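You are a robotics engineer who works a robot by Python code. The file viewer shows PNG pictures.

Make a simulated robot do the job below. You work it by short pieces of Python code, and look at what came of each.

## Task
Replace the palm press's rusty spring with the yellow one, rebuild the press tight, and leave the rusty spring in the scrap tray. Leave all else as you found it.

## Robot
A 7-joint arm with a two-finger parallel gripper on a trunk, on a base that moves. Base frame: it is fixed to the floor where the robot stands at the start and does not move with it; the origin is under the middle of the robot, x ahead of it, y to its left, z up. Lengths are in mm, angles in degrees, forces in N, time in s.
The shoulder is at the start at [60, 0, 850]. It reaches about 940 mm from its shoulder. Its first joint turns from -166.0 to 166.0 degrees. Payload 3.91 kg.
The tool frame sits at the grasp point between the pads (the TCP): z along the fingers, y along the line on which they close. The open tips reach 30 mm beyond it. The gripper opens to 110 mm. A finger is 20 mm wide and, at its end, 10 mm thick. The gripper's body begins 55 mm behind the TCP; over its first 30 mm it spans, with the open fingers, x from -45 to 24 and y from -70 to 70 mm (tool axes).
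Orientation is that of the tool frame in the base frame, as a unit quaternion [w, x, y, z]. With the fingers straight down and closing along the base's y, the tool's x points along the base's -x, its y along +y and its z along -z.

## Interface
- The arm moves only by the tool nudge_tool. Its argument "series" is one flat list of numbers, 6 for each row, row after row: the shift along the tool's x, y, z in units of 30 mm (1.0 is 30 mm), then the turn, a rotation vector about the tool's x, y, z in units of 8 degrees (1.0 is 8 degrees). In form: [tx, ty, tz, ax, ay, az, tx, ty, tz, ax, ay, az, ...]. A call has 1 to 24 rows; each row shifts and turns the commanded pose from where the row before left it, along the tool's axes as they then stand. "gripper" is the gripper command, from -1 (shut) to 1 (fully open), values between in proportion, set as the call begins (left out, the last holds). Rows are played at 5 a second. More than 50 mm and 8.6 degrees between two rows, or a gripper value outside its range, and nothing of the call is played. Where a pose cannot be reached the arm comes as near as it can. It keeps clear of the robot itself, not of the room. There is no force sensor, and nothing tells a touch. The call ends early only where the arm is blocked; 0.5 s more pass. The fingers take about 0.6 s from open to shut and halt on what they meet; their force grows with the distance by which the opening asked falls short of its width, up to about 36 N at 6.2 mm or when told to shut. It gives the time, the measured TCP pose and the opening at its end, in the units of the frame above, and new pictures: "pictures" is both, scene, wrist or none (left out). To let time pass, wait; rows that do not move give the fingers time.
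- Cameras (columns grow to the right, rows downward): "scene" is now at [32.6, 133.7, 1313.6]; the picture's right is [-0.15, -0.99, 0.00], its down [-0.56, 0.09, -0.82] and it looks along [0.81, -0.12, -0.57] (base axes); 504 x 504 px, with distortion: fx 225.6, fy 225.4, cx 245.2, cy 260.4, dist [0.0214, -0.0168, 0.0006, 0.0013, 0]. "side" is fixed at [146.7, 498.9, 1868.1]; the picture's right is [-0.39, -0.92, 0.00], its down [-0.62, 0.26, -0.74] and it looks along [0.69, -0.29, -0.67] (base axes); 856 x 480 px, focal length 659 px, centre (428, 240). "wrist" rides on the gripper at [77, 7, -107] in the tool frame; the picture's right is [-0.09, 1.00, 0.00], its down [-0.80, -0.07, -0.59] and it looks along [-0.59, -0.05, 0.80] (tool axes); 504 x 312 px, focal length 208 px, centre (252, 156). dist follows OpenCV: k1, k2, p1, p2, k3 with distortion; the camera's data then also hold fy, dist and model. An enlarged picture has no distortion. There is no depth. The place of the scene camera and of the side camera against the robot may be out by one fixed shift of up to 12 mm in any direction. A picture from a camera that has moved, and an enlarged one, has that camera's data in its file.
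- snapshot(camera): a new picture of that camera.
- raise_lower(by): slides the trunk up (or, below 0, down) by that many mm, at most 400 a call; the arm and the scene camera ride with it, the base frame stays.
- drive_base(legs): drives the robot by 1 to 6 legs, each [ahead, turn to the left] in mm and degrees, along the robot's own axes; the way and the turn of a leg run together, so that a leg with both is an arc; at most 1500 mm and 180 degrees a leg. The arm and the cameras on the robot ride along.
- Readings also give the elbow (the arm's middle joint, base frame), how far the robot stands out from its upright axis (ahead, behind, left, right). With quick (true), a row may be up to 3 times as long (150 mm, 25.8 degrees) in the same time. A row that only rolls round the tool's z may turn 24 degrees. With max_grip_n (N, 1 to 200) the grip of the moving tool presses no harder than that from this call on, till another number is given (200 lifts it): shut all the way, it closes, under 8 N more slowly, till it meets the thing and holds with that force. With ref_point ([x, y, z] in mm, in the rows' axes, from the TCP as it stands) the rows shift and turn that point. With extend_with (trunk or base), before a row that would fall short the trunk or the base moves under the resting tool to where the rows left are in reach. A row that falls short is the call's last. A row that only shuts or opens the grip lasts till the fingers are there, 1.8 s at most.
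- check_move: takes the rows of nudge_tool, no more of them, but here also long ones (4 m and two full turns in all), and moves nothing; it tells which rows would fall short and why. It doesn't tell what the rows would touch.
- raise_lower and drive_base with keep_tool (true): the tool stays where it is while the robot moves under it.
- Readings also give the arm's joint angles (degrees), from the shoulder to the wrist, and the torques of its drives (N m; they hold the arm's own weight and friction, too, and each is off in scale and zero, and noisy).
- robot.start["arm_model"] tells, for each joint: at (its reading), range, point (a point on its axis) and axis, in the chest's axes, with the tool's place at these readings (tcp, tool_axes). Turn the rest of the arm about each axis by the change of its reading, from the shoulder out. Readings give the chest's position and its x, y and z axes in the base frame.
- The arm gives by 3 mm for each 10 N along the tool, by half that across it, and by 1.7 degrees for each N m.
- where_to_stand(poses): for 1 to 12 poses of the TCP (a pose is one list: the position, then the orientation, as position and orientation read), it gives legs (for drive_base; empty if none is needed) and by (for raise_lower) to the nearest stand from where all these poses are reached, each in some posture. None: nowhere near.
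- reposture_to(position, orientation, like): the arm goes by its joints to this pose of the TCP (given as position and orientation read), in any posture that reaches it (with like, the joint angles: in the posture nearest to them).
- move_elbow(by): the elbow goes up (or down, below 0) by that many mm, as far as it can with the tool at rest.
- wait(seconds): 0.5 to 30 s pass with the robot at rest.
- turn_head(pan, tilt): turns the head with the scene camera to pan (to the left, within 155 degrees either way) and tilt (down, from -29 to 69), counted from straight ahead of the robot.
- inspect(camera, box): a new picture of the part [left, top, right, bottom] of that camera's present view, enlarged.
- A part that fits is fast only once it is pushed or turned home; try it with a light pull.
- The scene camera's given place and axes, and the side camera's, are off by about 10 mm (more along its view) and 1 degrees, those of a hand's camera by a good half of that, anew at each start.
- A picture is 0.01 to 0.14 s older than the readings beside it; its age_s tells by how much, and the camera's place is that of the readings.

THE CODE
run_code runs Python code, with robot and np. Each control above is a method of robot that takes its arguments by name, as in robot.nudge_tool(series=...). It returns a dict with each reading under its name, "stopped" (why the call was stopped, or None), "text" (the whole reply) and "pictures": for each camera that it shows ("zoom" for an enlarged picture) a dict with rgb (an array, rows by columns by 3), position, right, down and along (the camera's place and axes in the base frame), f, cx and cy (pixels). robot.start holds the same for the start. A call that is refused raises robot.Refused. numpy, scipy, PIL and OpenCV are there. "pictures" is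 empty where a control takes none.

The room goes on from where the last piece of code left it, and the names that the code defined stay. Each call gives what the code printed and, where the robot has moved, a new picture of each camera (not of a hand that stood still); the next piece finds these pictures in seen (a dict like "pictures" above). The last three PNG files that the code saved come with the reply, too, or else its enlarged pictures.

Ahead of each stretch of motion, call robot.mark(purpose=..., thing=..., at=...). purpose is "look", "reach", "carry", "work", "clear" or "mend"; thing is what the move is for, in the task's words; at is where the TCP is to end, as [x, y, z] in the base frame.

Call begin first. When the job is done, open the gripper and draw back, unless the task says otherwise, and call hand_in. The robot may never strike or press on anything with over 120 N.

Request:
begin()

```text
The code runs in /workdir/runs/start0.
clock: 0.0
position: [172.9, 407.0, 1041.7]
orientation: [0.0, 0.0, 1.0, 0.0]
width: 110.0
joint angles: [-82.7, 4.9, -8.9, 87.8, 0.8, 87.4, 73.7]
joint torques: [0.12, -11.56, 0.01, -7.88, -0.12, 0.0, -0.14]
elbow: [73.8, 67.1, 1226.7]
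trunk travel left (down, up): [-295.0, 315.0]
robot x, y, heading: [-0.6, -0.7, 0.2]
stands out: [250.0, 250.0, 476.0, 258.0]
chest position: [-0.0, 0.2, 850.8]
chest axes: [[1.0, 0.0, 0.0], [0.0, 1.0, -0.0002], [0.0, 0.0002, 1.0]]
head pan, tilt: [-8.6, 34.9]
at 0 s; pictures: scene, wrist, side
```

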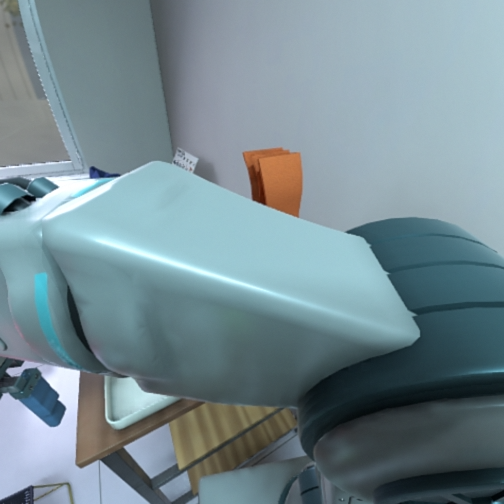

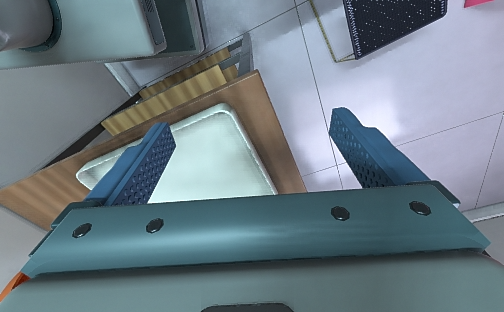

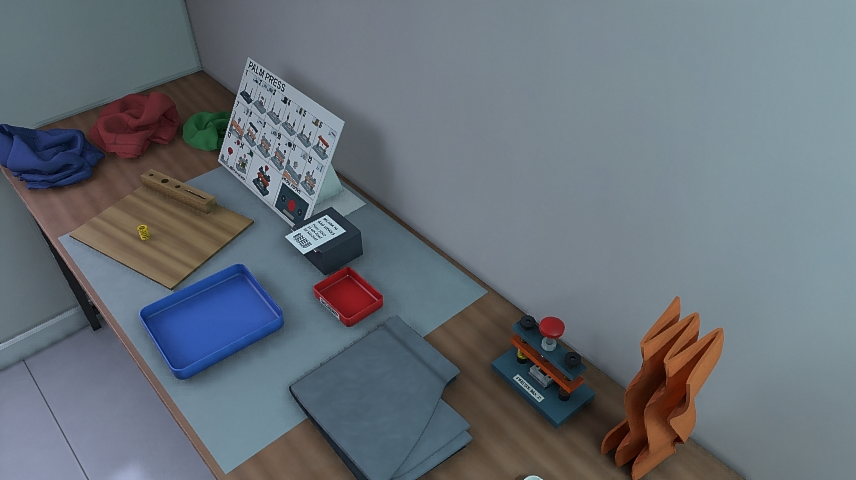

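```python
import json
print({k:v for k,v in robot.start.items() if k not in('pictures','text')})
from PIL import Image
def save(p,name,scale=1):
    im=Image.fromarray(p['rgb'])
    if scale!=1: im=im.resize((int(im.width*scale),int(im.height*scale)),Image.LANCZOS)
    im.save(name)
r=robot.inspect(camera='side',box=[210,50,350,230])
print({k:(v if k!='rgb' else v.shape) for k,v in r['pictures']['zoom'].items()})
save(r['pictures']['zoom'],'card.png')
r=robot.inspect(camera='side',box=[480,300,610,430])
save(r['pictures']['zoom'],'press.png')
r=robot.inspect(camera='side',box=[275,195,395,335])
save(r['pictures']['zoom'],'box.png')
```

```text
{'stopped': None, 'clock': 0.0, 'position': [172.9, 407.0, 1041.7], 'orientation': [0.0, 0.0, 1.0, 0.0], 'width': 110.0, 'joint angles': [-82.7, 4.9, -8.9, 87.8, 0.8, 87.4, 73.7], 'joint torques': [0.12, -11.56, 0.01, -7.88, -0.12, 0.0, -0.14], 'elbow': [73.8, 67.1, 1226.7], 'trunk travel left (down, up)': [-295.0, 315.0], 'robot x, y, heading': [-0.6, -0.7, 0.2], 'stands out': [250.0, 250.0, 476.0, 258.0], 'chest position': [-0.0, 0.2, 850.8], 'chest axes': [[1.0, 0.0, 0.0], [0.0, 1.0, -0.0002], [0.0, 0.0002, 1.0]], 'head pan, tilt': [-8.6, 34.9], 'arm_model': {'at': [-82.67, 4.88, -8.93, 87.81, 0.78, 87.35, 73.66], 'range': [[-164.0, 164.0], [-84.0, 118.0], [-147.0, 147.0], [2.0, 147.0], [-164.0, 164.0], [-115.0, 115.0], [-172.0, 172.0]], 'point': [[60.0, -0.1, -159.9], [60.0, -0.2, 0.1], [61.2, 9.4, 113.7], [74.7, 68.0, 375.5], [106.1, 177.2, 408.2], [172.7, 405.4, 397.3], [172.6, 405.4, 327.3]], 'axis': [[0.0, 0.0002, -1.0], [-0.9918, 0.1277, 0.0], [0.0109, 0.0842, 0.9964], [-0.96, 0.2795, -0.0131], [0.2798, 0.959, -0.0457], [-0.96, 0.2801, 0.0004], [-0.0002, 0.0006, -1.0]], 'slides': [False, False, False, False, False, False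, False], 'tcp': [172.6, 405.5, 192.3], 'tool_axes': [[-1.0, -0.0013, 0.0002], [-0.0013, 1.0, 0.0006], [-0.0002, 0.0006, -1.0]]}}
{'position': array([ 146.7,  498.9, 1868.1]), 'right': array([-0.3877, -0.9218,  0.    ]), 'down': array([-0.6157,  0.259 , -0.7442]), 'along': array([ 0.686 , -0.2886, -0.6679]), 'f': 1758.4, 'cx': 822.7, 'cy': 506.7, 'age_s': 0.049, 'rgb': (480, 856, 3)}
at 0 s; pictures: card.png, press.png, box.png
```

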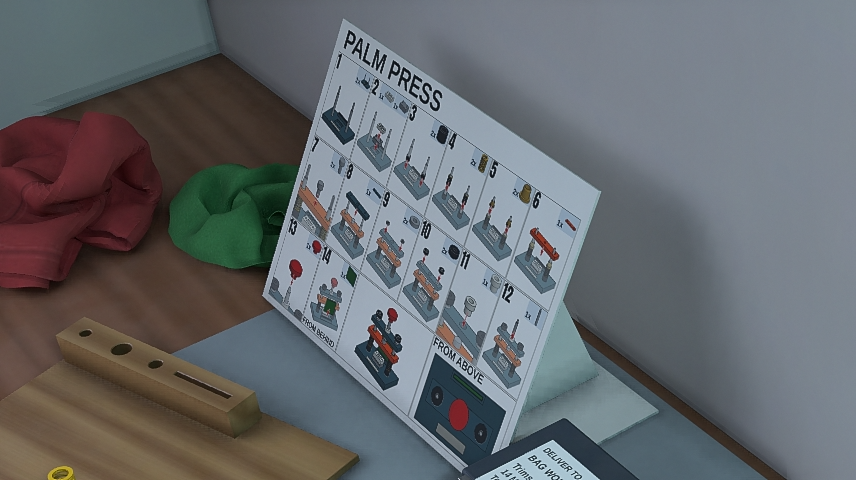

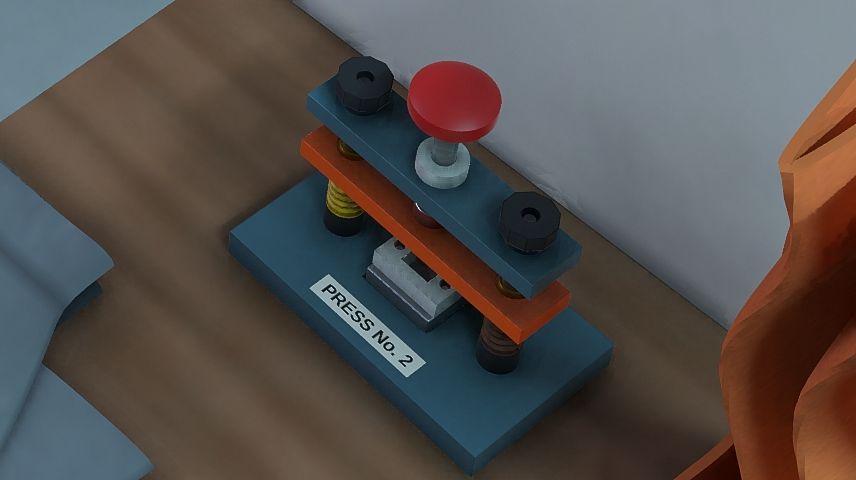

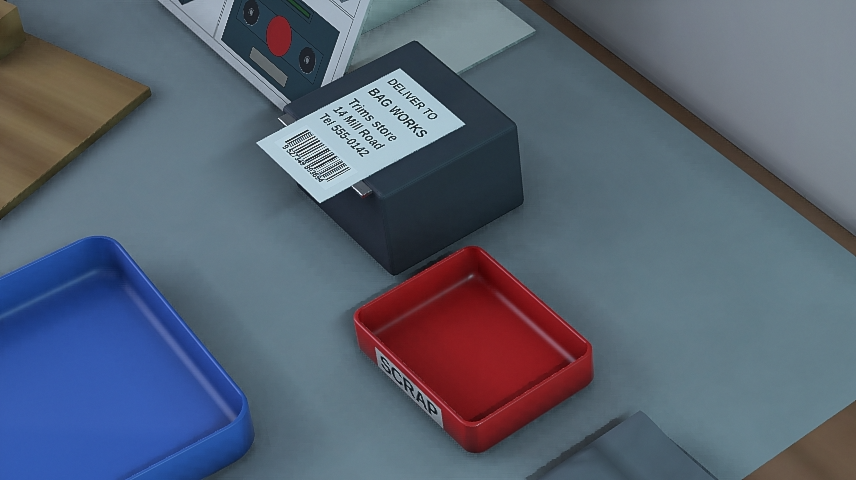

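```python
import cv2
def zoom(cam,box,name=None):
    r=robot.inspect(camera=cam,box=box)
    p=r['pictures']['zoom']
    if name: save(p,name)
    return p
p1=zoom('side',[225,65,345,135],'c1.png')
p2=zoom('side',[215,110,345,180],'c2.png')
p3=zoom('side',[210,150,330,225],'c3.png')
for p in (p1,p2,p3): print(p['f'],p['cx'],p['cy'])
```

```text
4521.6 1408.6 1200.0
4341.9 1402.5 865.5
4220.1 1439.2 576.0
at 0 s; pictures: c1.png, c2.png, c3.png
```

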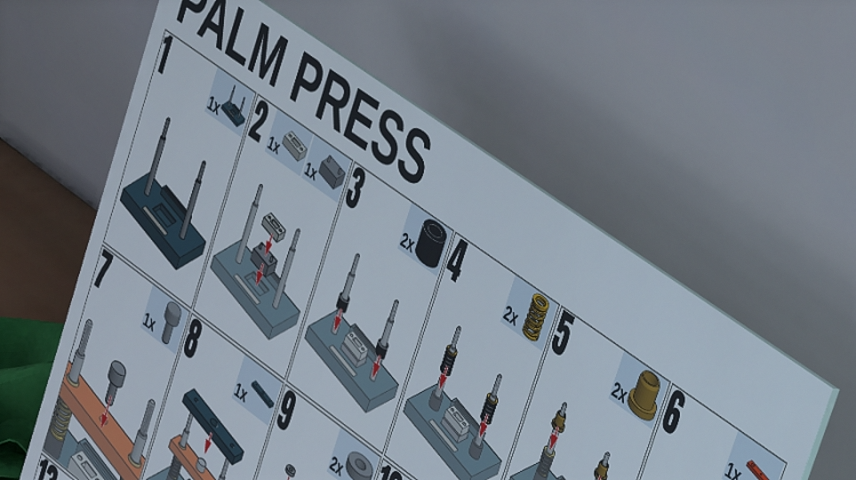

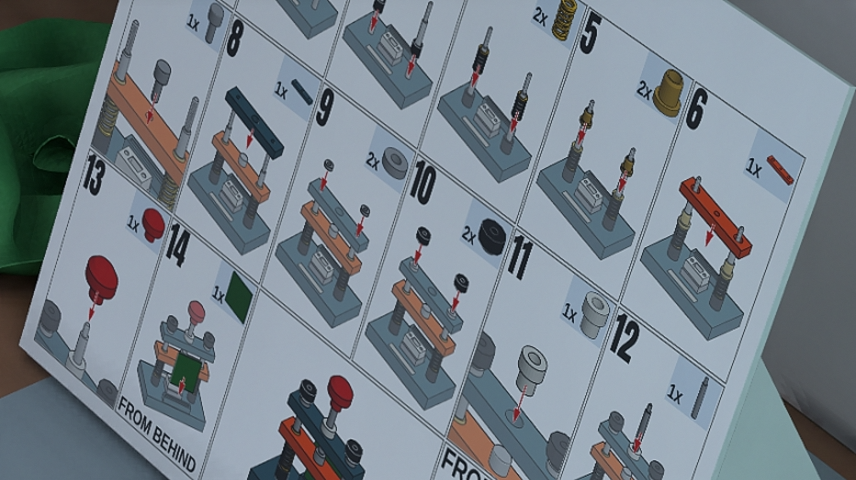

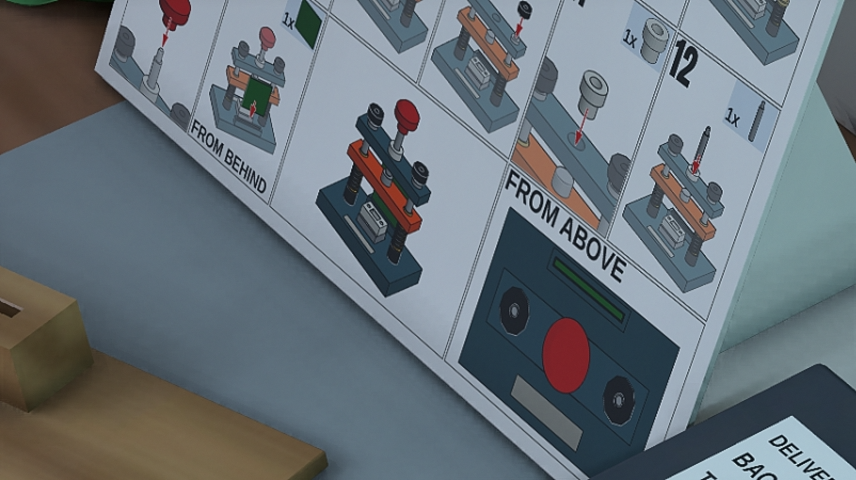

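```python
S0=robot.start['pictures']
for k,p in S0.items(): print(k,{a:(b if a!='rgb' else b.shape) for a,b in p.items()})
def ray(p,u,v):
    if 'dist' in p and p.get('dist') is not None:
        K=np.array([[p['f'],0,p['cx']],[0,p.get('fy',p['f']),p['cy']],[0,0,1.]])
        x,y=cv2.undistortPoints(np.array([[[u,v]]],float),K,np.array(p['dist'],float))[0,0]
    else:
        x=(u-p['cx'])/p['f']; y=(v-p['cy'])/p['f']
    d=np.array(p['along'])+x*np.array(p['right'])+y*np.array(p['down'])
    return np.array(p['position'],float),d/np.linalg.norm(d)
def onz(p,u,v,z):
    o,d=ray(p,u,v); return o+d*(z-o[2])/d[2]
def tri(obs):
    A=np.zeros((3,3));b=np.zeros(3);rs=[]
    for p,u,v in obs:
        o,d=ray(p,u,v);M=np.eye(3)-np.outer(d,d);A+=M;b+=M@o;rs.append((o,M))
    X=np.linalg.solve(A,b)
    return X,[round(float(np.linalg.norm(M@(X-o))),1) for o,M in rs]
def proj(p,X):
    X=np.atleast_2d(np.array(X,float))-np.array(p['position'])
    c=np.stack([X@np.array(p['right']),X@np.array(p['down']),X@np.array(p['along'])],1)
    if 'dist' in p and p.get('dist') is not None:
        K=np.array([[p['f'],0,p['cx']],[0,p.get('fy',p['f']),p['cy']],[0,0,1.]])
        return cv2.projectPoints(c,np.zeros(3),np.zeros(3),K,np.array(p['dist'],float))[0][:,0]
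    return np.stack([p['cx']+p['f']*c[:,0]/c[:,2],p['cy']+p['f']*c[:,1]/c[:,2]],1)
np.set_printoptions(precision=1,suppress=True,linewidth=150)
print(tri([(S0['scene'],77,467),(S0['wrist'],258,70)]))
a=zoom('scene',[150,120,330,230],'a.png')
b=zoom('side',[580,280,856,480],'b.png')
c=zoom('scene',[0,340,330,504],'c.png')
```

```text
scene {'position': array([  32.6,  133.7, 1313.6]), 'right': array([-1.495e-01, -9.888e-01,  2.000e-04]), 'down': array([-0.565 ,  0.0853, -0.8207]), 'along': array([ 0.8114, -0.1228, -0.5714]), 'f': 225.6, 'cx': 245.2, 'cy': 260.4, 'fy': 225.4, 'dist': array([ 0.0214, -0.0168,  0.0006,  0.0013,  0.    ]), 'model': 'radial', 'age_s': 0.02, 'rgb': (504, 504, 3)}
wrist {'position': array([  95.1,  413.8, 1150.6]), 'right': array([0.0883, 0.9961, 0.0011]), 'down': array([ 0.8021, -0.0719,  0.5929]), 'along': array([ 0.5907, -0.0515, -0.8052]), 'f': 207.5, 'cx': 252.0, 'cy': 156.0, 'age_s': 0.031, 'rgb': (312, 504, 3)}
side {'position': array([ 146.7,  498.9, 1868.1]), 'right': array([-0.3877, -0.9218,  0.    ]), 'down': array([-0.6157,  0.259 , -0.7442]), 'along': array([ 0.686 , -0.2886, -0.6679]), 'f': 659.4, 'cx': 428.0, 'cy': 240.0, 'age_s': 0.049, 'rgb': (480, 856, 3)}
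(array([191.9, 415.9, 777. ]), [4.0, 4.0])
at 0 s; pictures: a.png, b.png, c.png
```

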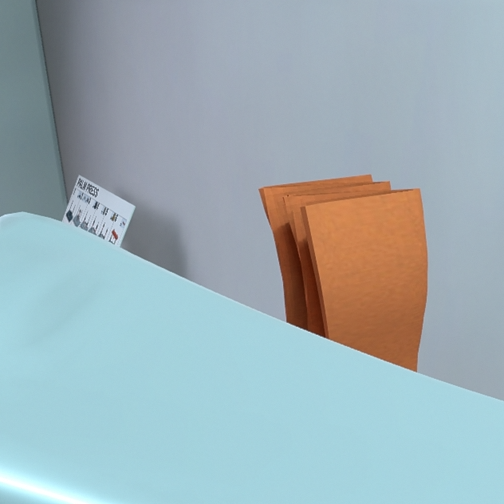

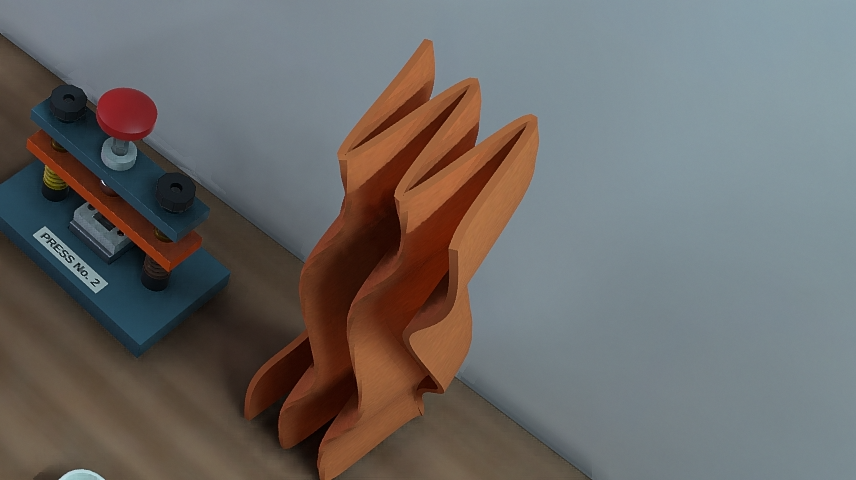

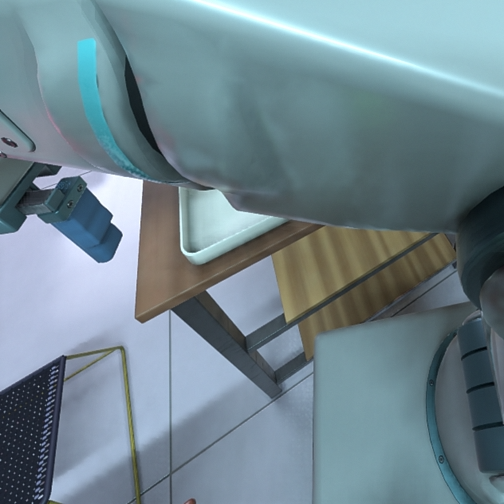

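```python
print('card TL',tri([(a,79,175),(S0['side'],249.5,57)]))
print('card TR',tri([(a,135,205),(S0['side'],344,122)]))
print('or1',tri([(a,301,208),(b,450,250)]))
print('or2',tri([(a,421,189),(b,535,117)]))
print('or3',tri([(a,259,189),(b,339,154)]))
print('or4',tri([(a,371,175),(b,430,40)]))
print('corner',tri([(c,136,316),(S0['wrist'],258,70)]))
sd=S0['side']
for z in (750,780,800):
    print(z,[onz(sd,u,v,z) for u,v in [(225,480),(0,165),(745,480),(203,70),(545,385),(348,300),(143,238),(210,325)]])
```

```text
card TL (array([1791.3,  320.1, 1070.6]), [13.7, 13.7])
card TR (array([1404.6,  182.2, 1067.1]), [8.7, 8.7])
or1 (array([ 451.4,   47.3, 1233.3]), [1.8, 1.8])
or2 (array([ 502.1,  -49.1, 1233.3]), [1.4, 1.4])
or3 (array([ 520. ,   63. , 1234.2]), [3.2, 3.2])
or4 (array([ 567.2,  -32.4, 1233.8]), [2.4, 2.4])
corner (array([193. , 415.5, 783. ]), [6.5, 6.5])
750 [array([839. , 605.4, 750. ]), array([2078.4, 1036.2,  750. ]), array([ 474.9, -260.4,  750. ]), array([2441.5,  403. ,  750. ]), array([794.6, -32.5, 750. ]), array([1175.7,  266. ,  750. ]), array([1583.6,  682. ,  750. ]), array([1222.3,  571.4,  750. ])]
780 [array([820.4, 602.6, 780. ]), array([2026.6, 1021.7,  780. ]), array([ 466.1, -240. ,  780. ]), array([2379.9,  405.6,  780. ]), array([777.2, -18.2, 780. ]), array([1148.1,  272.3,  780. ]), array([1545. ,  677.1,  780. ]), array([1193.5,  569.5,  780. ])]
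800 [array([808. , 600.7, 800. ]), array([1992. , 1012.1,  800. ]), array([ 460.2, -226.4,  800. ]), array([2338.9,  407.3,  800. ]), array([765.6,  -8.7, 800. ]), array([1129.7,  276.5,  800. ]), array([1519.3,  673.8,  800. ]), array([1174.2,  568.2,  800. ])]
at 0 s; pictures: none, as the robot has not moved
```

```python
from scipy.spatial.transform import Rotation as R
pz=zoom('side',[480,300,610,430])
ZT=780
for nm,(u,v,z) in dict(b1=(228,236,ZT+16),b2=(474,459,ZT+16),b3=(613,345,ZT+16),b2low=(473,477,ZT),spL=(343,225,ZT+16),spR=(497,360,ZT+16)).items():
    print(nm,onz(pz,u,v,z))
def quat(M):
    q=R.from_matrix(M).as_quat(); return [float(q[3]),float(q[0]),float(q[1]),float(q[2])]
def down(yaw):
    # tool x along -(heading yaw), fingers straight down
    return R.from_euler('z',yaw,degrees=True).as_matrix()@np.diag([-1.,1,-1])
for yaw in (-71,19,-26):
    try:
        r=robot.where_to_stand(poses=[[770,-10,930]+quat(down(yaw)),[770,-10,1030]+quat(down(yaw)),[720,-28,830]+quat(down(yaw)),[825,8,930]+quat(down(yaw))])
        print(yaw,r['text'])
    except Exception as e: print(e)
for P in ([1545,677,800],[1148,272,830],[1193,570,800]):
    r=robot.where_to_stand(poses=[P+quat(down(-71))]); print(P,r['text'])
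r=robot.where_to_stand(poses=[[770,-10,930]+quat(down(-71)),[1148,272,830]+quat(down(-71)),[1193,570,800]+quat(down(-71))]); print(r['text'])
```

```text
b1 [854.6  63.9 796. ]
b2 [682.6  12.7 796. ]
b3 [713.3 -89.9 796. ]
b2low [681.7  11.4 780. ]
spL [836.9   2.4 796. ]
spR [728.8 -29.  796. ]
-71 legs: None
by: None
19 legs: None
by: None
-26 legs: None
by: None
[1545, 677, 800] legs: [[0.0, 42.7], [1326.9, 0.0], [0.0, -42.7]]
by: 0.0
[1148, 272, 830] legs: [[0.0, 42.5], [1220.9, 0.0], [0.0, -27.5]]
by: 0.0
[1193, 570, 800] legs: [[0.0, 50.7], [1066.0, 0.0], [0.0, -50.7]]
by: 0.0
legs: None
by: None
at 0 s; pictures: scene, wrist, side, 011_zoom.png
```

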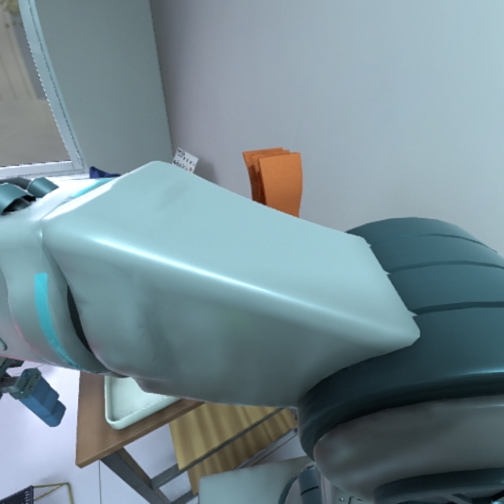

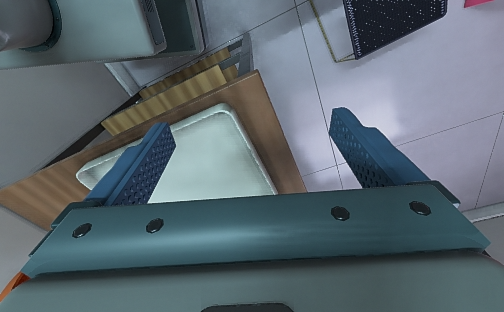

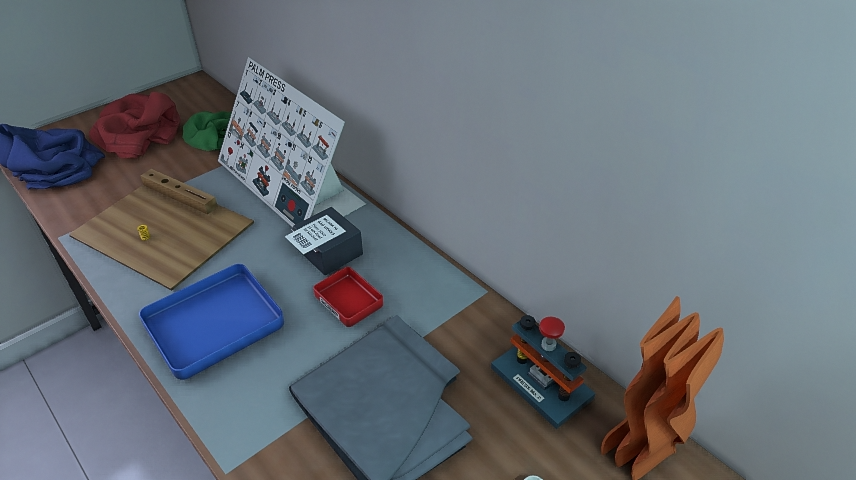

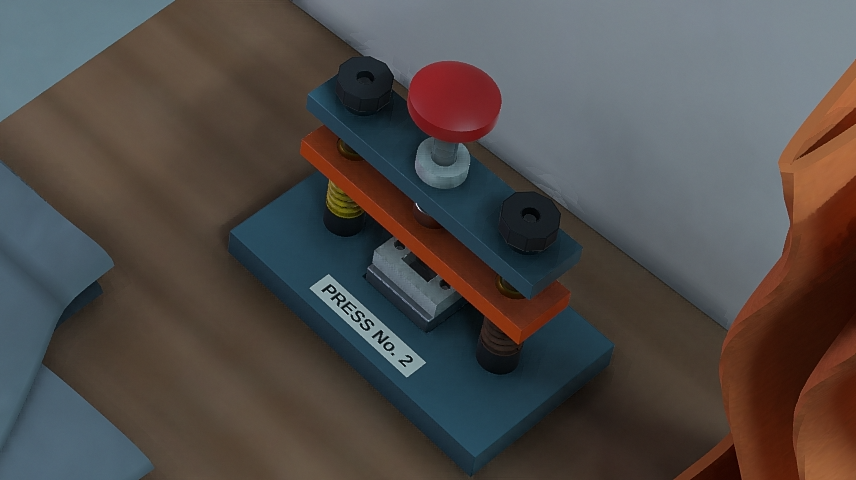

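```python
def ws(poses):
    r=robot.where_to_stand(poses=poses); return r['legs'],r['by']
for P in ([783,-13,930],[729,-29,930],[837,2,930],[783,-13,850],[783,-13,1030]):
    for yaw in (-71,19):
        print(P,yaw,ws([P+quat(down(yaw))]))
for tilt in (15,30,45,60,90):
    for yaw in (-71,-26,19):
        M=down(yaw)@R.from_euler('y',-tilt,degrees=True).as_matrix()
        print(tilt,yaw,M[:,2].round(2).tolist(),ws([[783,-13,900]+quat(M)]))
```

```text
[783, -13, 930] -71 (None, None)
[783, -13, 930] 19 (None, None)
[729, -29, 930] -71 ([], 200.0)
[729, -29, 930] 19 ([], 200.0)
[837, 2, 930] -71 (None, None)
[837, 2, 930] 19 (None, None)
[783, -13, 850] -71 (None, None)
[783, -13, 850] 19 (None, None)
[783, -13, 1030] -71 (None, None)
[783, -13, 1030] 19 (None, None)
15 -71 [0.08, -0.24, -0.97] (None, None)
15 -26 [0.23, -0.11, -0.97] ([], 200.0)
15 19 [0.24, 0.08, -0.97] ([], 200.0)
30 -71 [0.16, -0.47, -0.87] ([], 200.0)
30 -26 [0.45, -0.22, -0.87] ([], 200.0)
30 19 [0.47, 0.16, -0.87] ([], 200.0)
45 -71 [0.23, -0.67, -0.71] ([], 200.0)
45 -26 [0.64, -0.31, -0.71] ([], 200.0)
45 19 [0.67, 0.23, -0.71] ([], 200.0)
60 -71 [0.28, -0.82, -0.5] ([], 100.0)
60 -26 [0.78, -0.38, -0.5] ([], 0.0)
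60 19 [0.82, 0.28, -0.5] ([], 0.0)
90 -71 [0.33, -0.95, -0.0] ([], 0.0)
90 -26 [0.9, -0.44, -0.0] ([], 0.0)
90 19 [0.95, 0.33, -0.0] ([], 0.0)
at 0 s; pictures: scene, wrist, side
```

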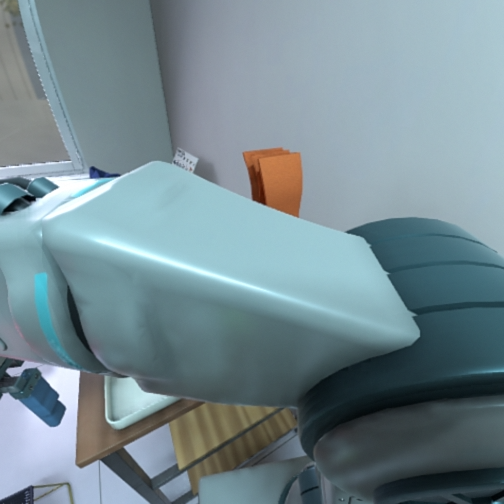

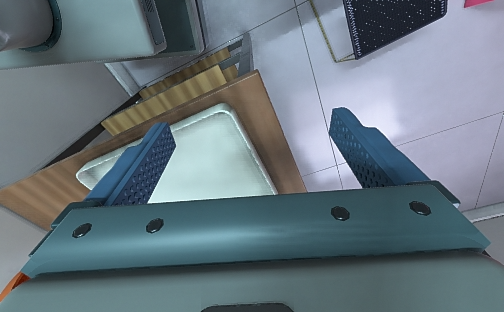

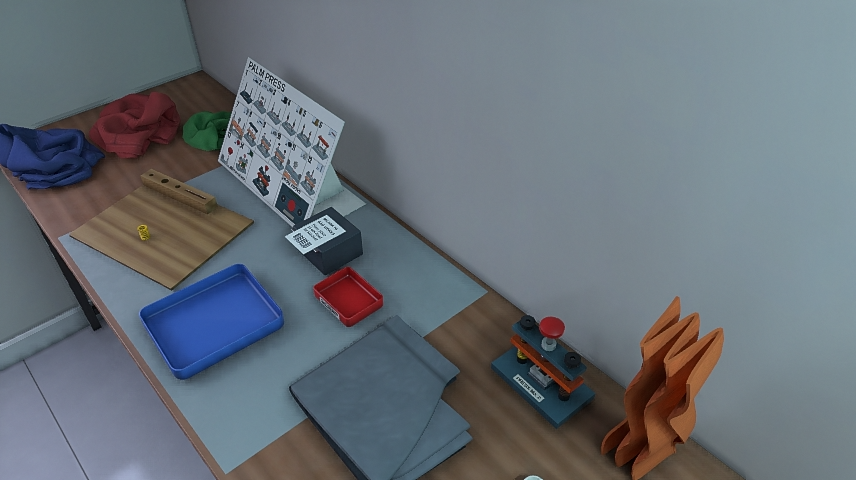

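```python
TH=np.radians(19.1); eS=np.array([np.cos(TH),np.sin(TH)]); eD=np.array([np.sin(TH),-np.cos(TH)]); O=np.array([193,416.])
def sd_(P): P=np.array(P[:2],float)-O; return np.array([P@eS,P@eD])
def xy(s,d): return O+s*eS+d*eD
def stand(legs):
    x=np.array([-0.6,-0.7]);h=0.2
    for a,t in legs:
        x=x+a*np.array([np.cos(np.radians(h)),np.sin(np.radians(h))]);h+=t
    return x,h
print('press',sd_([783,-13]),'spring',sd_([1545,677]),'scrap',sd_([1148,272]),'blue',sd_([1193,570]),'robot',sd_([0,0]))
for s in (420,600,900):
  for d in (380,420,460,490,520,550):
    l,by=ws([list(xy(s,d))+[930]+quat(down(-71)),list(xy(s+200,200))+[930]+quat(down(-71))])
    if l is None: print(s,d,None); continue
    x,h=stand(l); print(s,d,x,sd_(x),round(h,1),by)
```

```text
press [417.1 598.4] spring [1363.   195.8] scrap [855.3 448.6] blue [995.3 181.7] robot [-318.5  329.9]
420 380 [671.7 826.6] [ 586.7 -231.3] 0.2 200.0
420 420 [671.7 826.6] [ 586.7 -231.3] 0.2 200.0
420 460 None
420 490 None
420 520 None
420 550 None
600 380 [746.9 826.6] [ 657.8 -206.7] 0.2 200.0
600 420 [746.9 826.6] [ 657.8 -206.7] 0.2 200.0
600 460 [746.9 826.6] [ 657.8 -206.7] 0.2 200.0
600 490 [746.9 826.6] [ 657.8 -206.7] 0.2 200.0
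600 520 [746.9 826.6] [ 657.8 -206.7] -59.8 300.0
600 550 None
900 380 [746.9 826.6] [ 657.8 -206.7] 0.2 200.0
900 420 [896.7 827.3] [ 799.5 -158.4] 15.2 300.0
900 460 [896.7 827.3] [ 799.5 -158.4] 15.2 300.0
900 490 [896.7 827.3] [ 799.5 -158.4] 15.2 300.0
900 520 [896.7 827.3] [ 799.5 -158.4] 15.2 300.0
900 550 [971.4 902.5] [ 894.8 -205.1] -59.8 300.0
at 0 s; pictures: scene, wrist, side
```

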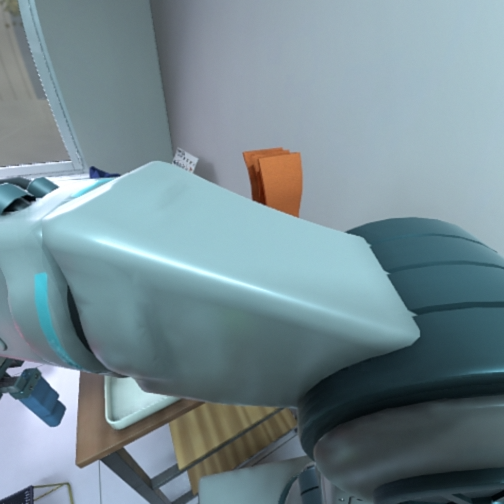

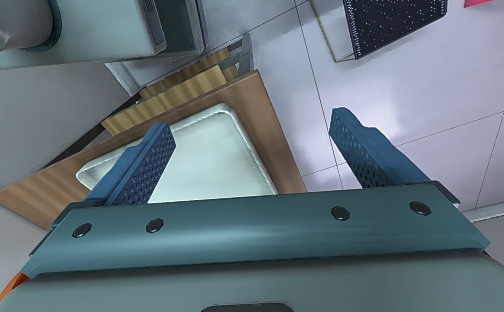

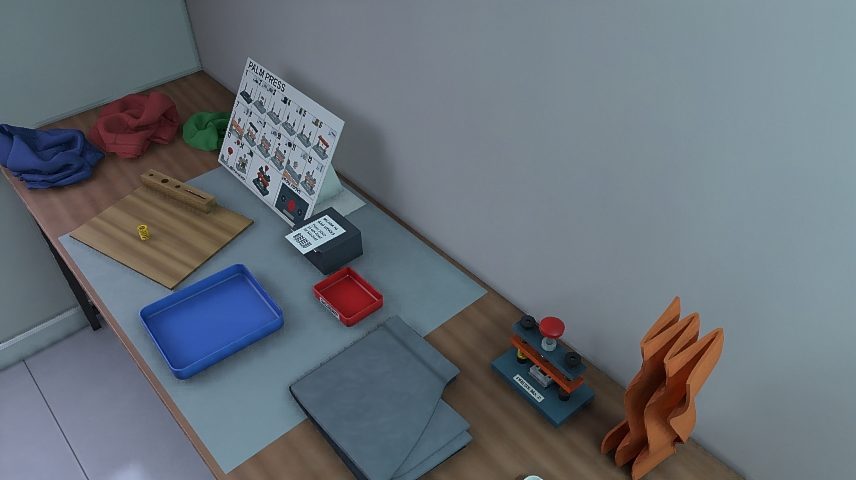

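```python
print('mesh corner',tri([(c,65,357),(S0['wrist'],356,58)]), 'foot',tri([(c,123,348),(S0['wrist'],336,61)]))
robot.mark(purpose='look',thing='the way to the front of the table',at=[172.9,407.0,1041.7])
r=robot.turn_head(pan=85,tilt=48)
print(r['text'])
H1=r['pictures']['scene']; save(H1,'h1.png',2)
```

```text
mesh corner (array([295.1, 785.2, 314. ]), [2.4, 2.4]) foot (array([358.4, 802.6,  62.6]), [1.2, 1.2])
clock: 2.1
position: [172.9, 407.0, 1041.6]
orientation: [0.0, 0.0, 1.0, 0.0]
width: 110.0
joint angles: [-82.7, 4.9, -8.9, 87.8, 0.8, 87.4, 73.7]
joint torques: [-0.23, -11.67, -0.05, -7.91, 0.01, 0.03, -0.13]
elbow: [73.8, 67.1, 1226.7]
trunk travel left (down, up): [-295.0, 315.0]
robot x, y, heading: [-0.6, -0.7, 0.2]
stands out: [250.0, 250.0, 476.0, 258.0]
chest position: [-0.0, 0.2, 850.8]
chest axes: [[1.0, 0.0, 0.0], [0.0, 1.0, -0.0002], [0.0, 0.0002, 1.0]]
head pan, tilt: [85.0, 47.9]
at 2 s; pictures: scene, wrist, side, h1.png
```

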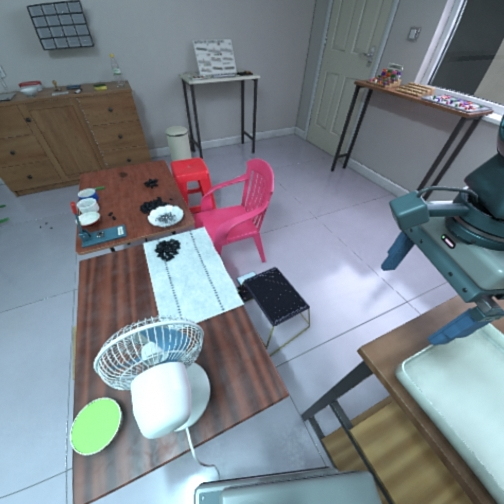

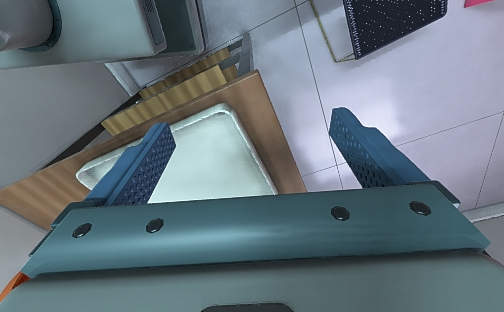

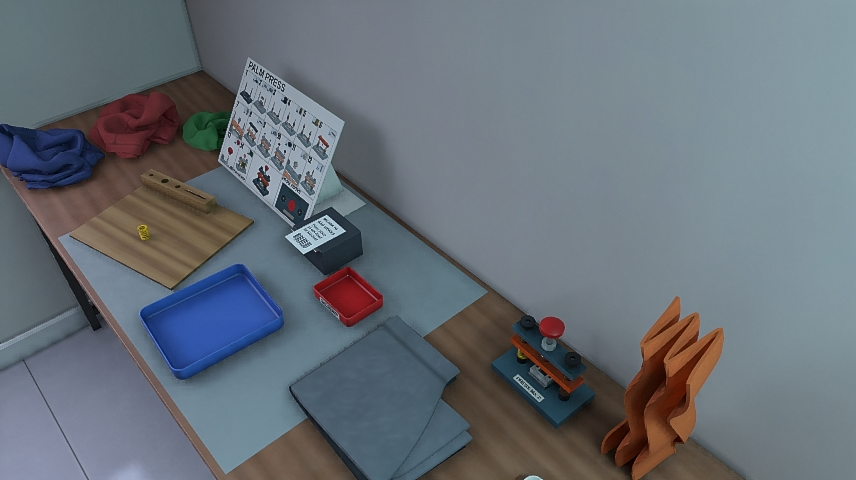

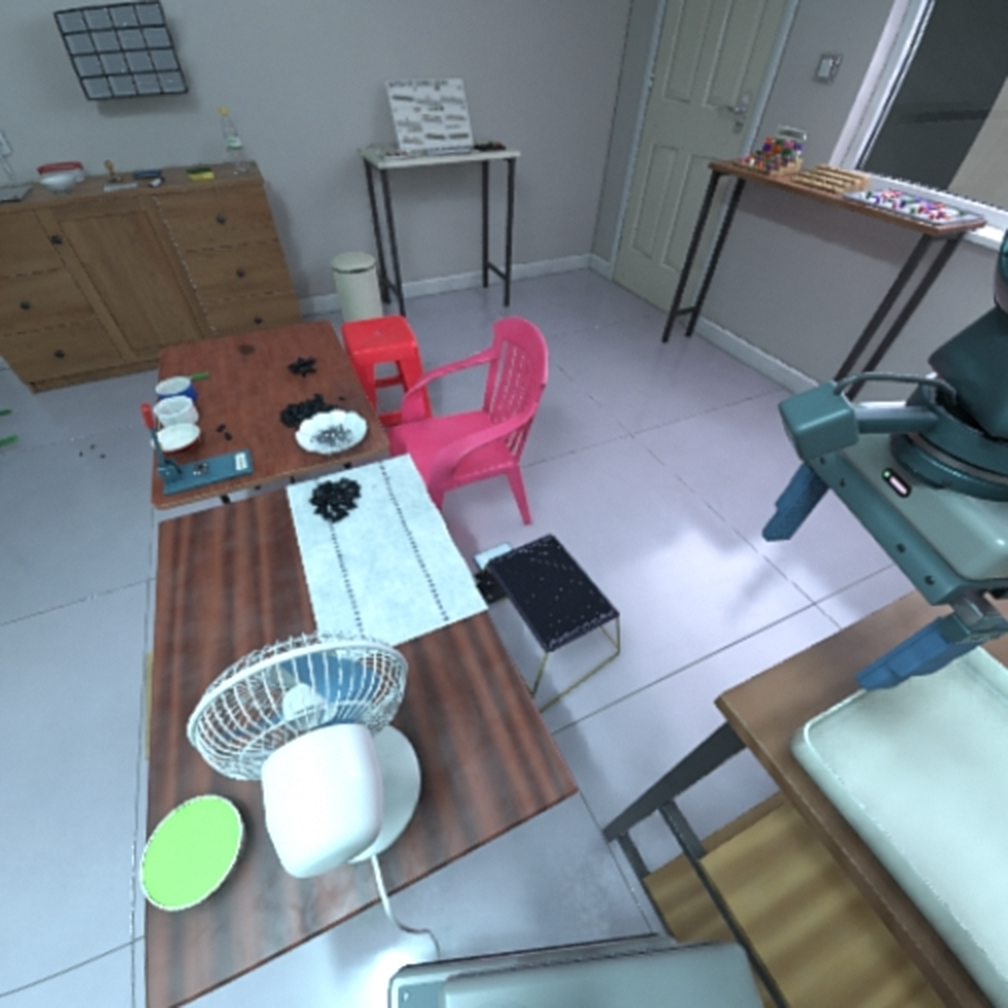

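```python
print({k:v for k,v in H1.items() if k!='rgb'})
print('table corner',tri([(c,136,316),(S0['wrist'],258,70),(H1,358,351)]))
print('mesh',tri([(c,65,357),(S0['wrist'],356,58),(H1,310,307)]))
print('leg foot',onz(H1,304,418,0))
for nm,(u,v) in dict(sideb1=(35,392),sideb2=(305,325),bin=(365,325),smallT1=(403,312),smallT2=(507,305),cornr=(590,268),cons1=(665,342),cons2=(690,337),stoolr=(430,418),chairleg=(528,523),bst1=(617,655),bst2=(540,712),wall=(800,390)).items():
    print(nm,onz(H1,u/2,v/2,0))
for z in (600,700,750):
    print(z,[onz(H1,u/2,v/2,z)[:2] for u,v in [(577,792),(410,455),(160,520),(147,1005),(330,322),(160,348)]])
r=robot.turn_head(pan=155,tilt=42)
H2=r['pictures']['scene']; save(H2,'h2.png',2)
```

```text
{'position': array([ -68. ,  246.8, 1289.8]), 'right': array([ 1. , -0.1,  0. ]), 'down': array([-0.1, -0.7, -0.7]), 'along': array([ 0.1,  0.7, -0.7]), 'f': 225.6, 'cx': 245.2, 'cy': 260.4, 'fy': 225.4, 'dist': array([ 0., -0.,  0.,  0.,  0.]), 'model': 'radial', 'age_s': 0.038}
table corner (array([193.4, 413.6, 785. ]), [5.5, 7.8, 3.2])
mesh (array([293.5, 781.9, 322.6]), [2.7, 2.8, 2.5])
leg foot [221.  387.5   0. ]
sideb1 [-2243.6  2512.5     0. ]
sideb2 [-983.  3162.3    0. ]
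bin [-607.4 3130.6    0. ]
smallT1 [-376.8 3300.     0. ]
smallT2 [ 316.6 3347.1    0. ]
cornr [1027.7 3954.9    0. ]
cons1 [1192.7 2742.    -0. ]
cons2 [1363.2 2789.     0. ]
stoolr [-198.4 2099.5    0. ]
chairleg [ 176.6 1381.5    0. ]
bst1 [367.3 827.    0. ]
bst2 [108.2 681.    0. ]
wall [1703.5 2172.4    0. ]
600 [array([ 58.3, 372.8]), array([-184.8, 1092.6]), array([-689.4,  928.7]), array([-435.8,  213.2]), array([-477. , 1821.8]), array([-979.7, 1683.5])]
700 [array([ 40. , 354.5]), array([-167.8,  970. ]), array([-599.3,  829.8]), array([-382.4,  218.1]), array([-417.7, 1593.5]), array([-847.6, 1475.2])]
750 [array([ 30.8, 345.4]), array([-159.4,  908.7]), array([-554.3,  780.4]), array([-355.8,  220.5]), array([-388.1, 1479.3]), array([-781.5, 1371.1])]
at 4 s; pictures: scene, wrist, side, h2.png
```

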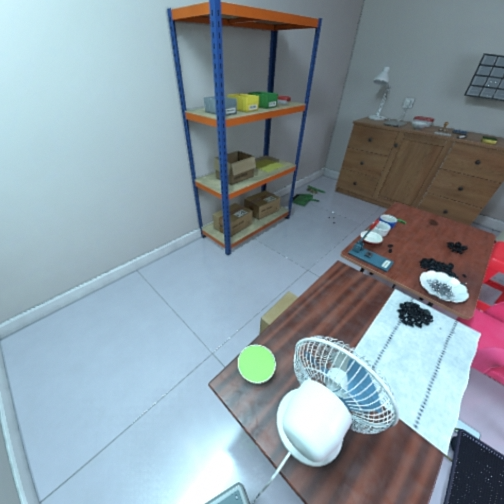

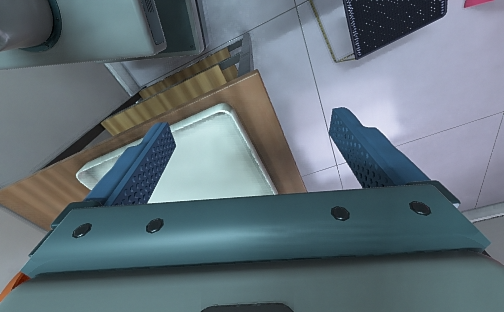

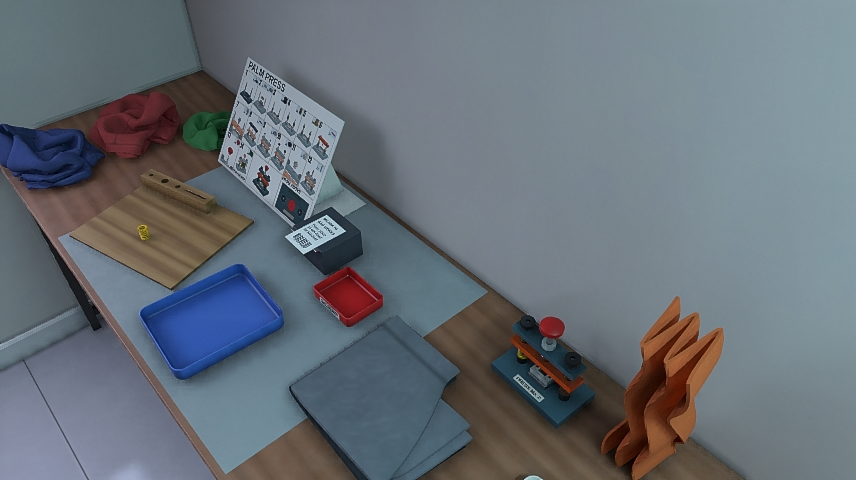

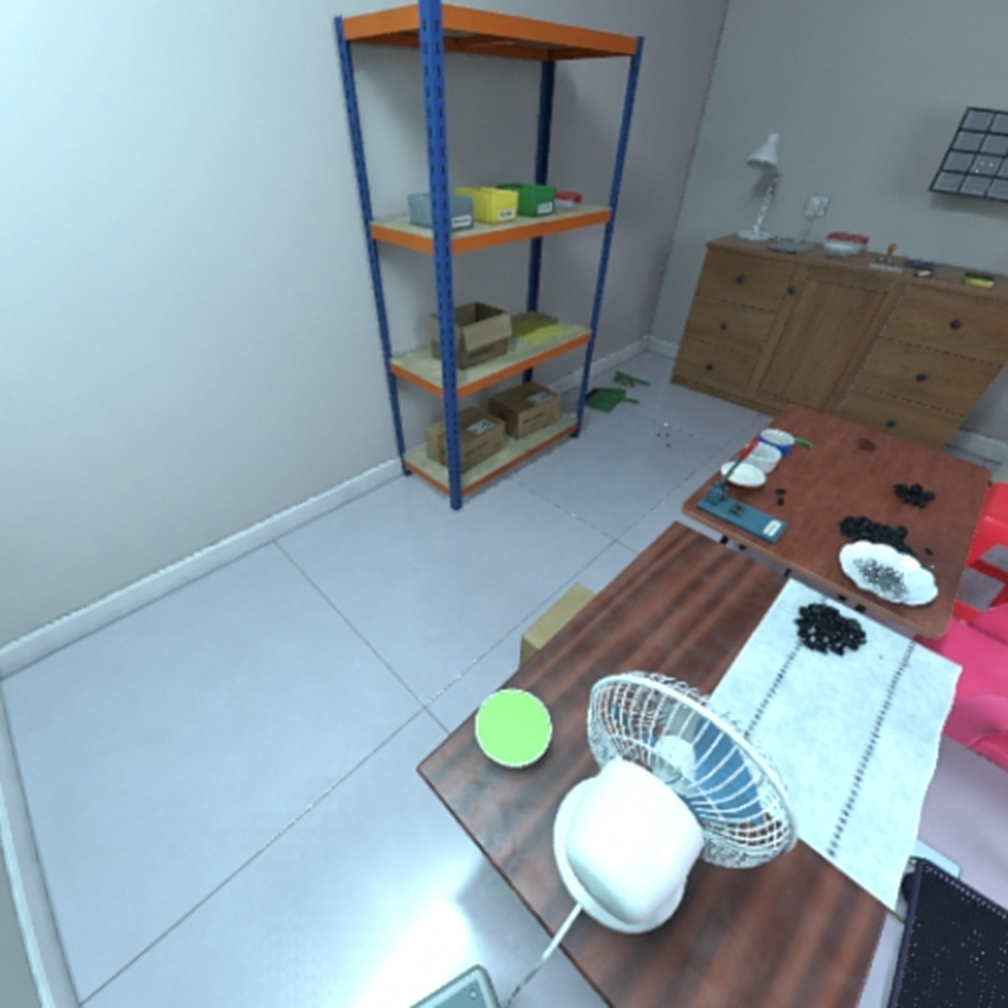

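```python
np.set_printoptions(precision=3,suppress=True,linewidth=150)
print({k:v for k,v in H2.items() if k!='rgb'})
np.set_printoptions(precision=1,suppress=True,linewidth=150)
for nm,(a1,a2) in dict(T1far=((160,520),(677,521)),T1near=((147,1005),(417,769)),green=((192,852),(513,728)),cloth=((410,455),(962,667)),T2far=((160,348),(790,405))).items():
    X,e=tri([(H1,a1[0]/2,a1[1]/2),(H2,a2[0]/2,a2[1]/2)]);print(nm,X,e,sd_(X))
def topmap(p,z,s0=-2600,s1=2400,d0=-3200,d1=900,res=5):
    ss,dd=np.meshgrid(np.arange(s0,s1,res),np.arange(d0,d1,res))
    P=O[None,None]+ss[...,None]*eS+dd[...,None]*eD
    X=np.concatenate([P,np.full(ss.shape+(1,),z)],2).reshape(-1,3)
    Xc=X-p['position']; dep=Xc@p['along']
    x=(Xc@p['right'])/dep;y=(Xc@p['down'])/dep
    uv=proj(p,X).astype(np.float32)
    bad=(dep<=0)|(np.hypot(x,y)>1.7)
    uv[bad]=-10
    return cv2.remap(p['rgb'],uv[:,0].reshape(ss.shape),uv[:,1].reshape(ss.shape),cv2.INTER_LINEAR)
def grid(m,s0=-2600,d0=-3200,res=5,step=500):
    m=m.copy()
    for s in range(-5000,5000,step):
        u=int((s-s0)/res); cv2.line(m,(u,0),(u,m.shape[0]),(255,255,0),1); cv2.putText(m,str(s),(u+2,12),0,0.4,(255,0,0),1)
        v=int((s-d0)/res); cv2.line(m,(0,v),(m.shape[1],v),(255,255,0),1); cv2.putText(m,str(s),(2,v-2),0,0.4,(255,0,0),1)
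    return m
m1=topmap(H1,0);m2=topmap(H2,0)
m=np.where(m1.sum(2,keepdims=True)>0,m1,m2)
Image.fromarray(grid(m)).save('m1.png');Image.fromarray(grid(m2)).save('m2.png')
for nm,(u,v) in dict(rack1=(457,508),rack2=(577,436),wallc=(0,680),wall=(80,1000),sideb=(672,383),box=(520,668)).items():
    print(nm,sd_(onz(H2,u/2,v/2,0)))
```

```text
{'position': array([-170.2,  194.6, 1300.1]), 'right': array([ 0.428,  0.904, -0.   ]), 'down': array([ 0.605, -0.287, -0.743]), 'along': array([-0.671,  0.318, -0.67 ]), 'f': 225.6, 'cx': 245.2, 'cy': 260.4, 'fy': 225.4, 'dist': array([ 0.021, -0.017,  0.001,  0.001,  0.   ]), 'model': 'radial', 'age_s': 0.043}
T1far [-710.7  950.   572.3] [4.4, 4.4] [-679.2 -800.3]
T1near [-449.3  208.1  571.1] [4.1, 4.1] [-675.   -13.7]
green [-420.3  348.7  620.3] [2.0, 2.0] [-601.6 -137.1]
cloth [-196.7 1177.9  531.3] [0.7, 0.7] [-118.9 -847.4]
T2far [-1010.   1724.4   567.6] [11.6, 11.6] [ -708.6 -1630. ]
rack1 [-1609.6  -873. ]
rack2 [-1606.9 -1736.1]
wallc [-1986.6   683.6]
wall [-999.7  672.7]
sideb [-1573.9 -2688.3]
box [-884.7 -500.1]
at 4 s; pictures: m1.png, m2.png
```

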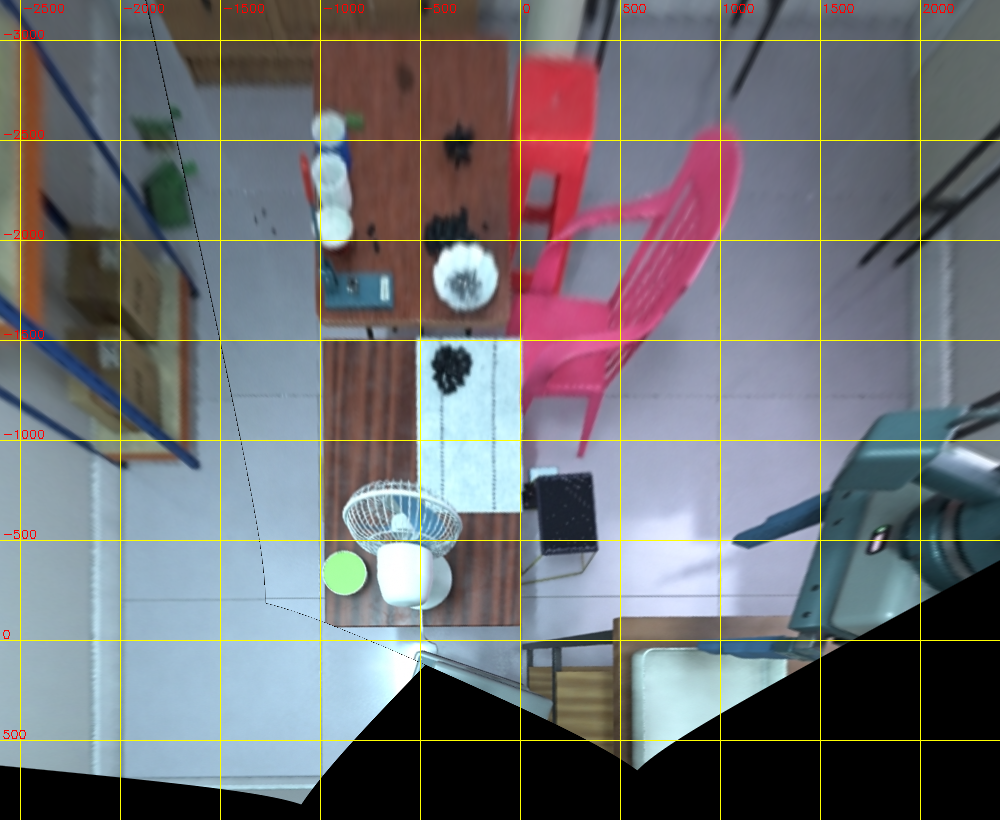

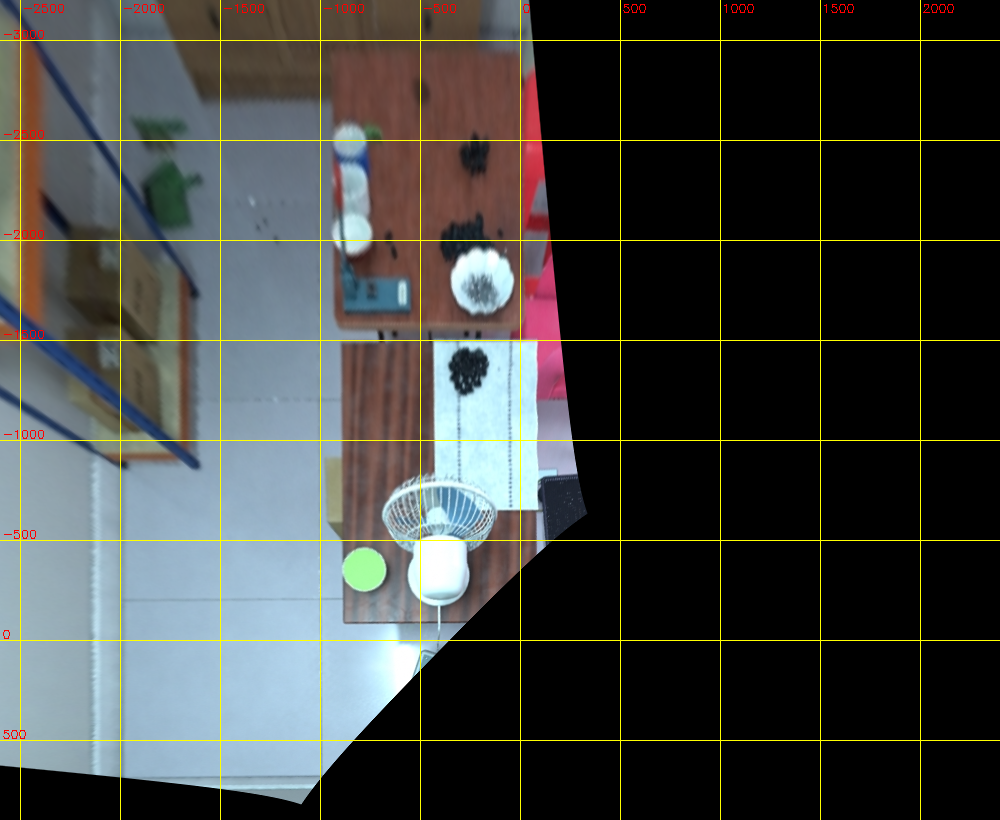

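```python
print('base rear-left',tri([(H1,393/2,972/2),(H2,485/2,968/2)]))
print('base front-left',tri([(H1,745/2,944/2),(c,316,334)]))
print('fan top',tri([(H1,300/2,636/2),(H2,730/2,718/2)]),tri([(H1,300/2,700/2),(H2,672/2,752/2)]))
print('box',tri([(H1,146/2,657/2),(H2,577/2,585/2)]),tri([(H1,146/2,760/2),(H2,523/2,636/2)]))
z1=zoom('scene',[230,270,330,350],'a.png')
z2=zoom('scene',[270,170,390,260],'b.png')
z3=zoom('scene',[150,400,330,504],'c.png')
print(robot.start['arm_model'])
```

```text
base rear-left (array([-229.1,  211. ,  267.2]), [0.9, 0.9])
base front-left (array([176. , 210.8, 680.5]), [4.9, 4.9])
fan top (array([-254.2,  502. ,  841.3]), [1.8, 1.8]) (array([-265.1,  457.8,  778.1]), [2.1, 2.1])
box (array([-837. ,  793. ,  276.1]), [3.3, 3.3]) (array([-763.7,  572.9,  250.6]), [0.3, 0.3])
{'at': [-82.67, 4.88, -8.93, 87.81, 0.78, 87.35, 73.66], 'range': [[-164.0, 164.0], [-84.0, 118.0], [-147.0, 147.0], [2.0, 147.0], [-164.0, 164.0], [-115.0, 115.0], [-172.0, 172.0]], 'point': [[60.0, -0.1, -159.9], [60.0, -0.2, 0.1], [61.2, 9.4, 113.7], [74.7, 68.0, 375.5], [106.1, 177.2, 408.2], [172.7, 405.4, 397.3], [172.6, 405.4, 327.3]], 'axis': [[0.0, 0.0002, -1.0], [-0.9918, 0.1277, 0.0], [0.0109, 0.0842, 0.9964], [-0.96, 0.2795, -0.0131], [0.2798, 0.959, -0.0457], [-0.96, 0.2801, 0.0004], [-0.0002, 0.0006, -1.0]], 'slides': [False, False, False, False, False, False, False], 'tcp': [172.6, 405.5, 192.3], 'tool_axes': [[-1.0, -0.0013, 0.0002], [-0.0013, 1.0, 0.0006], [-0.0002, 0.0006, -1.0]]}
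at 4 s; pictures: a.png, b.png, c.png
```

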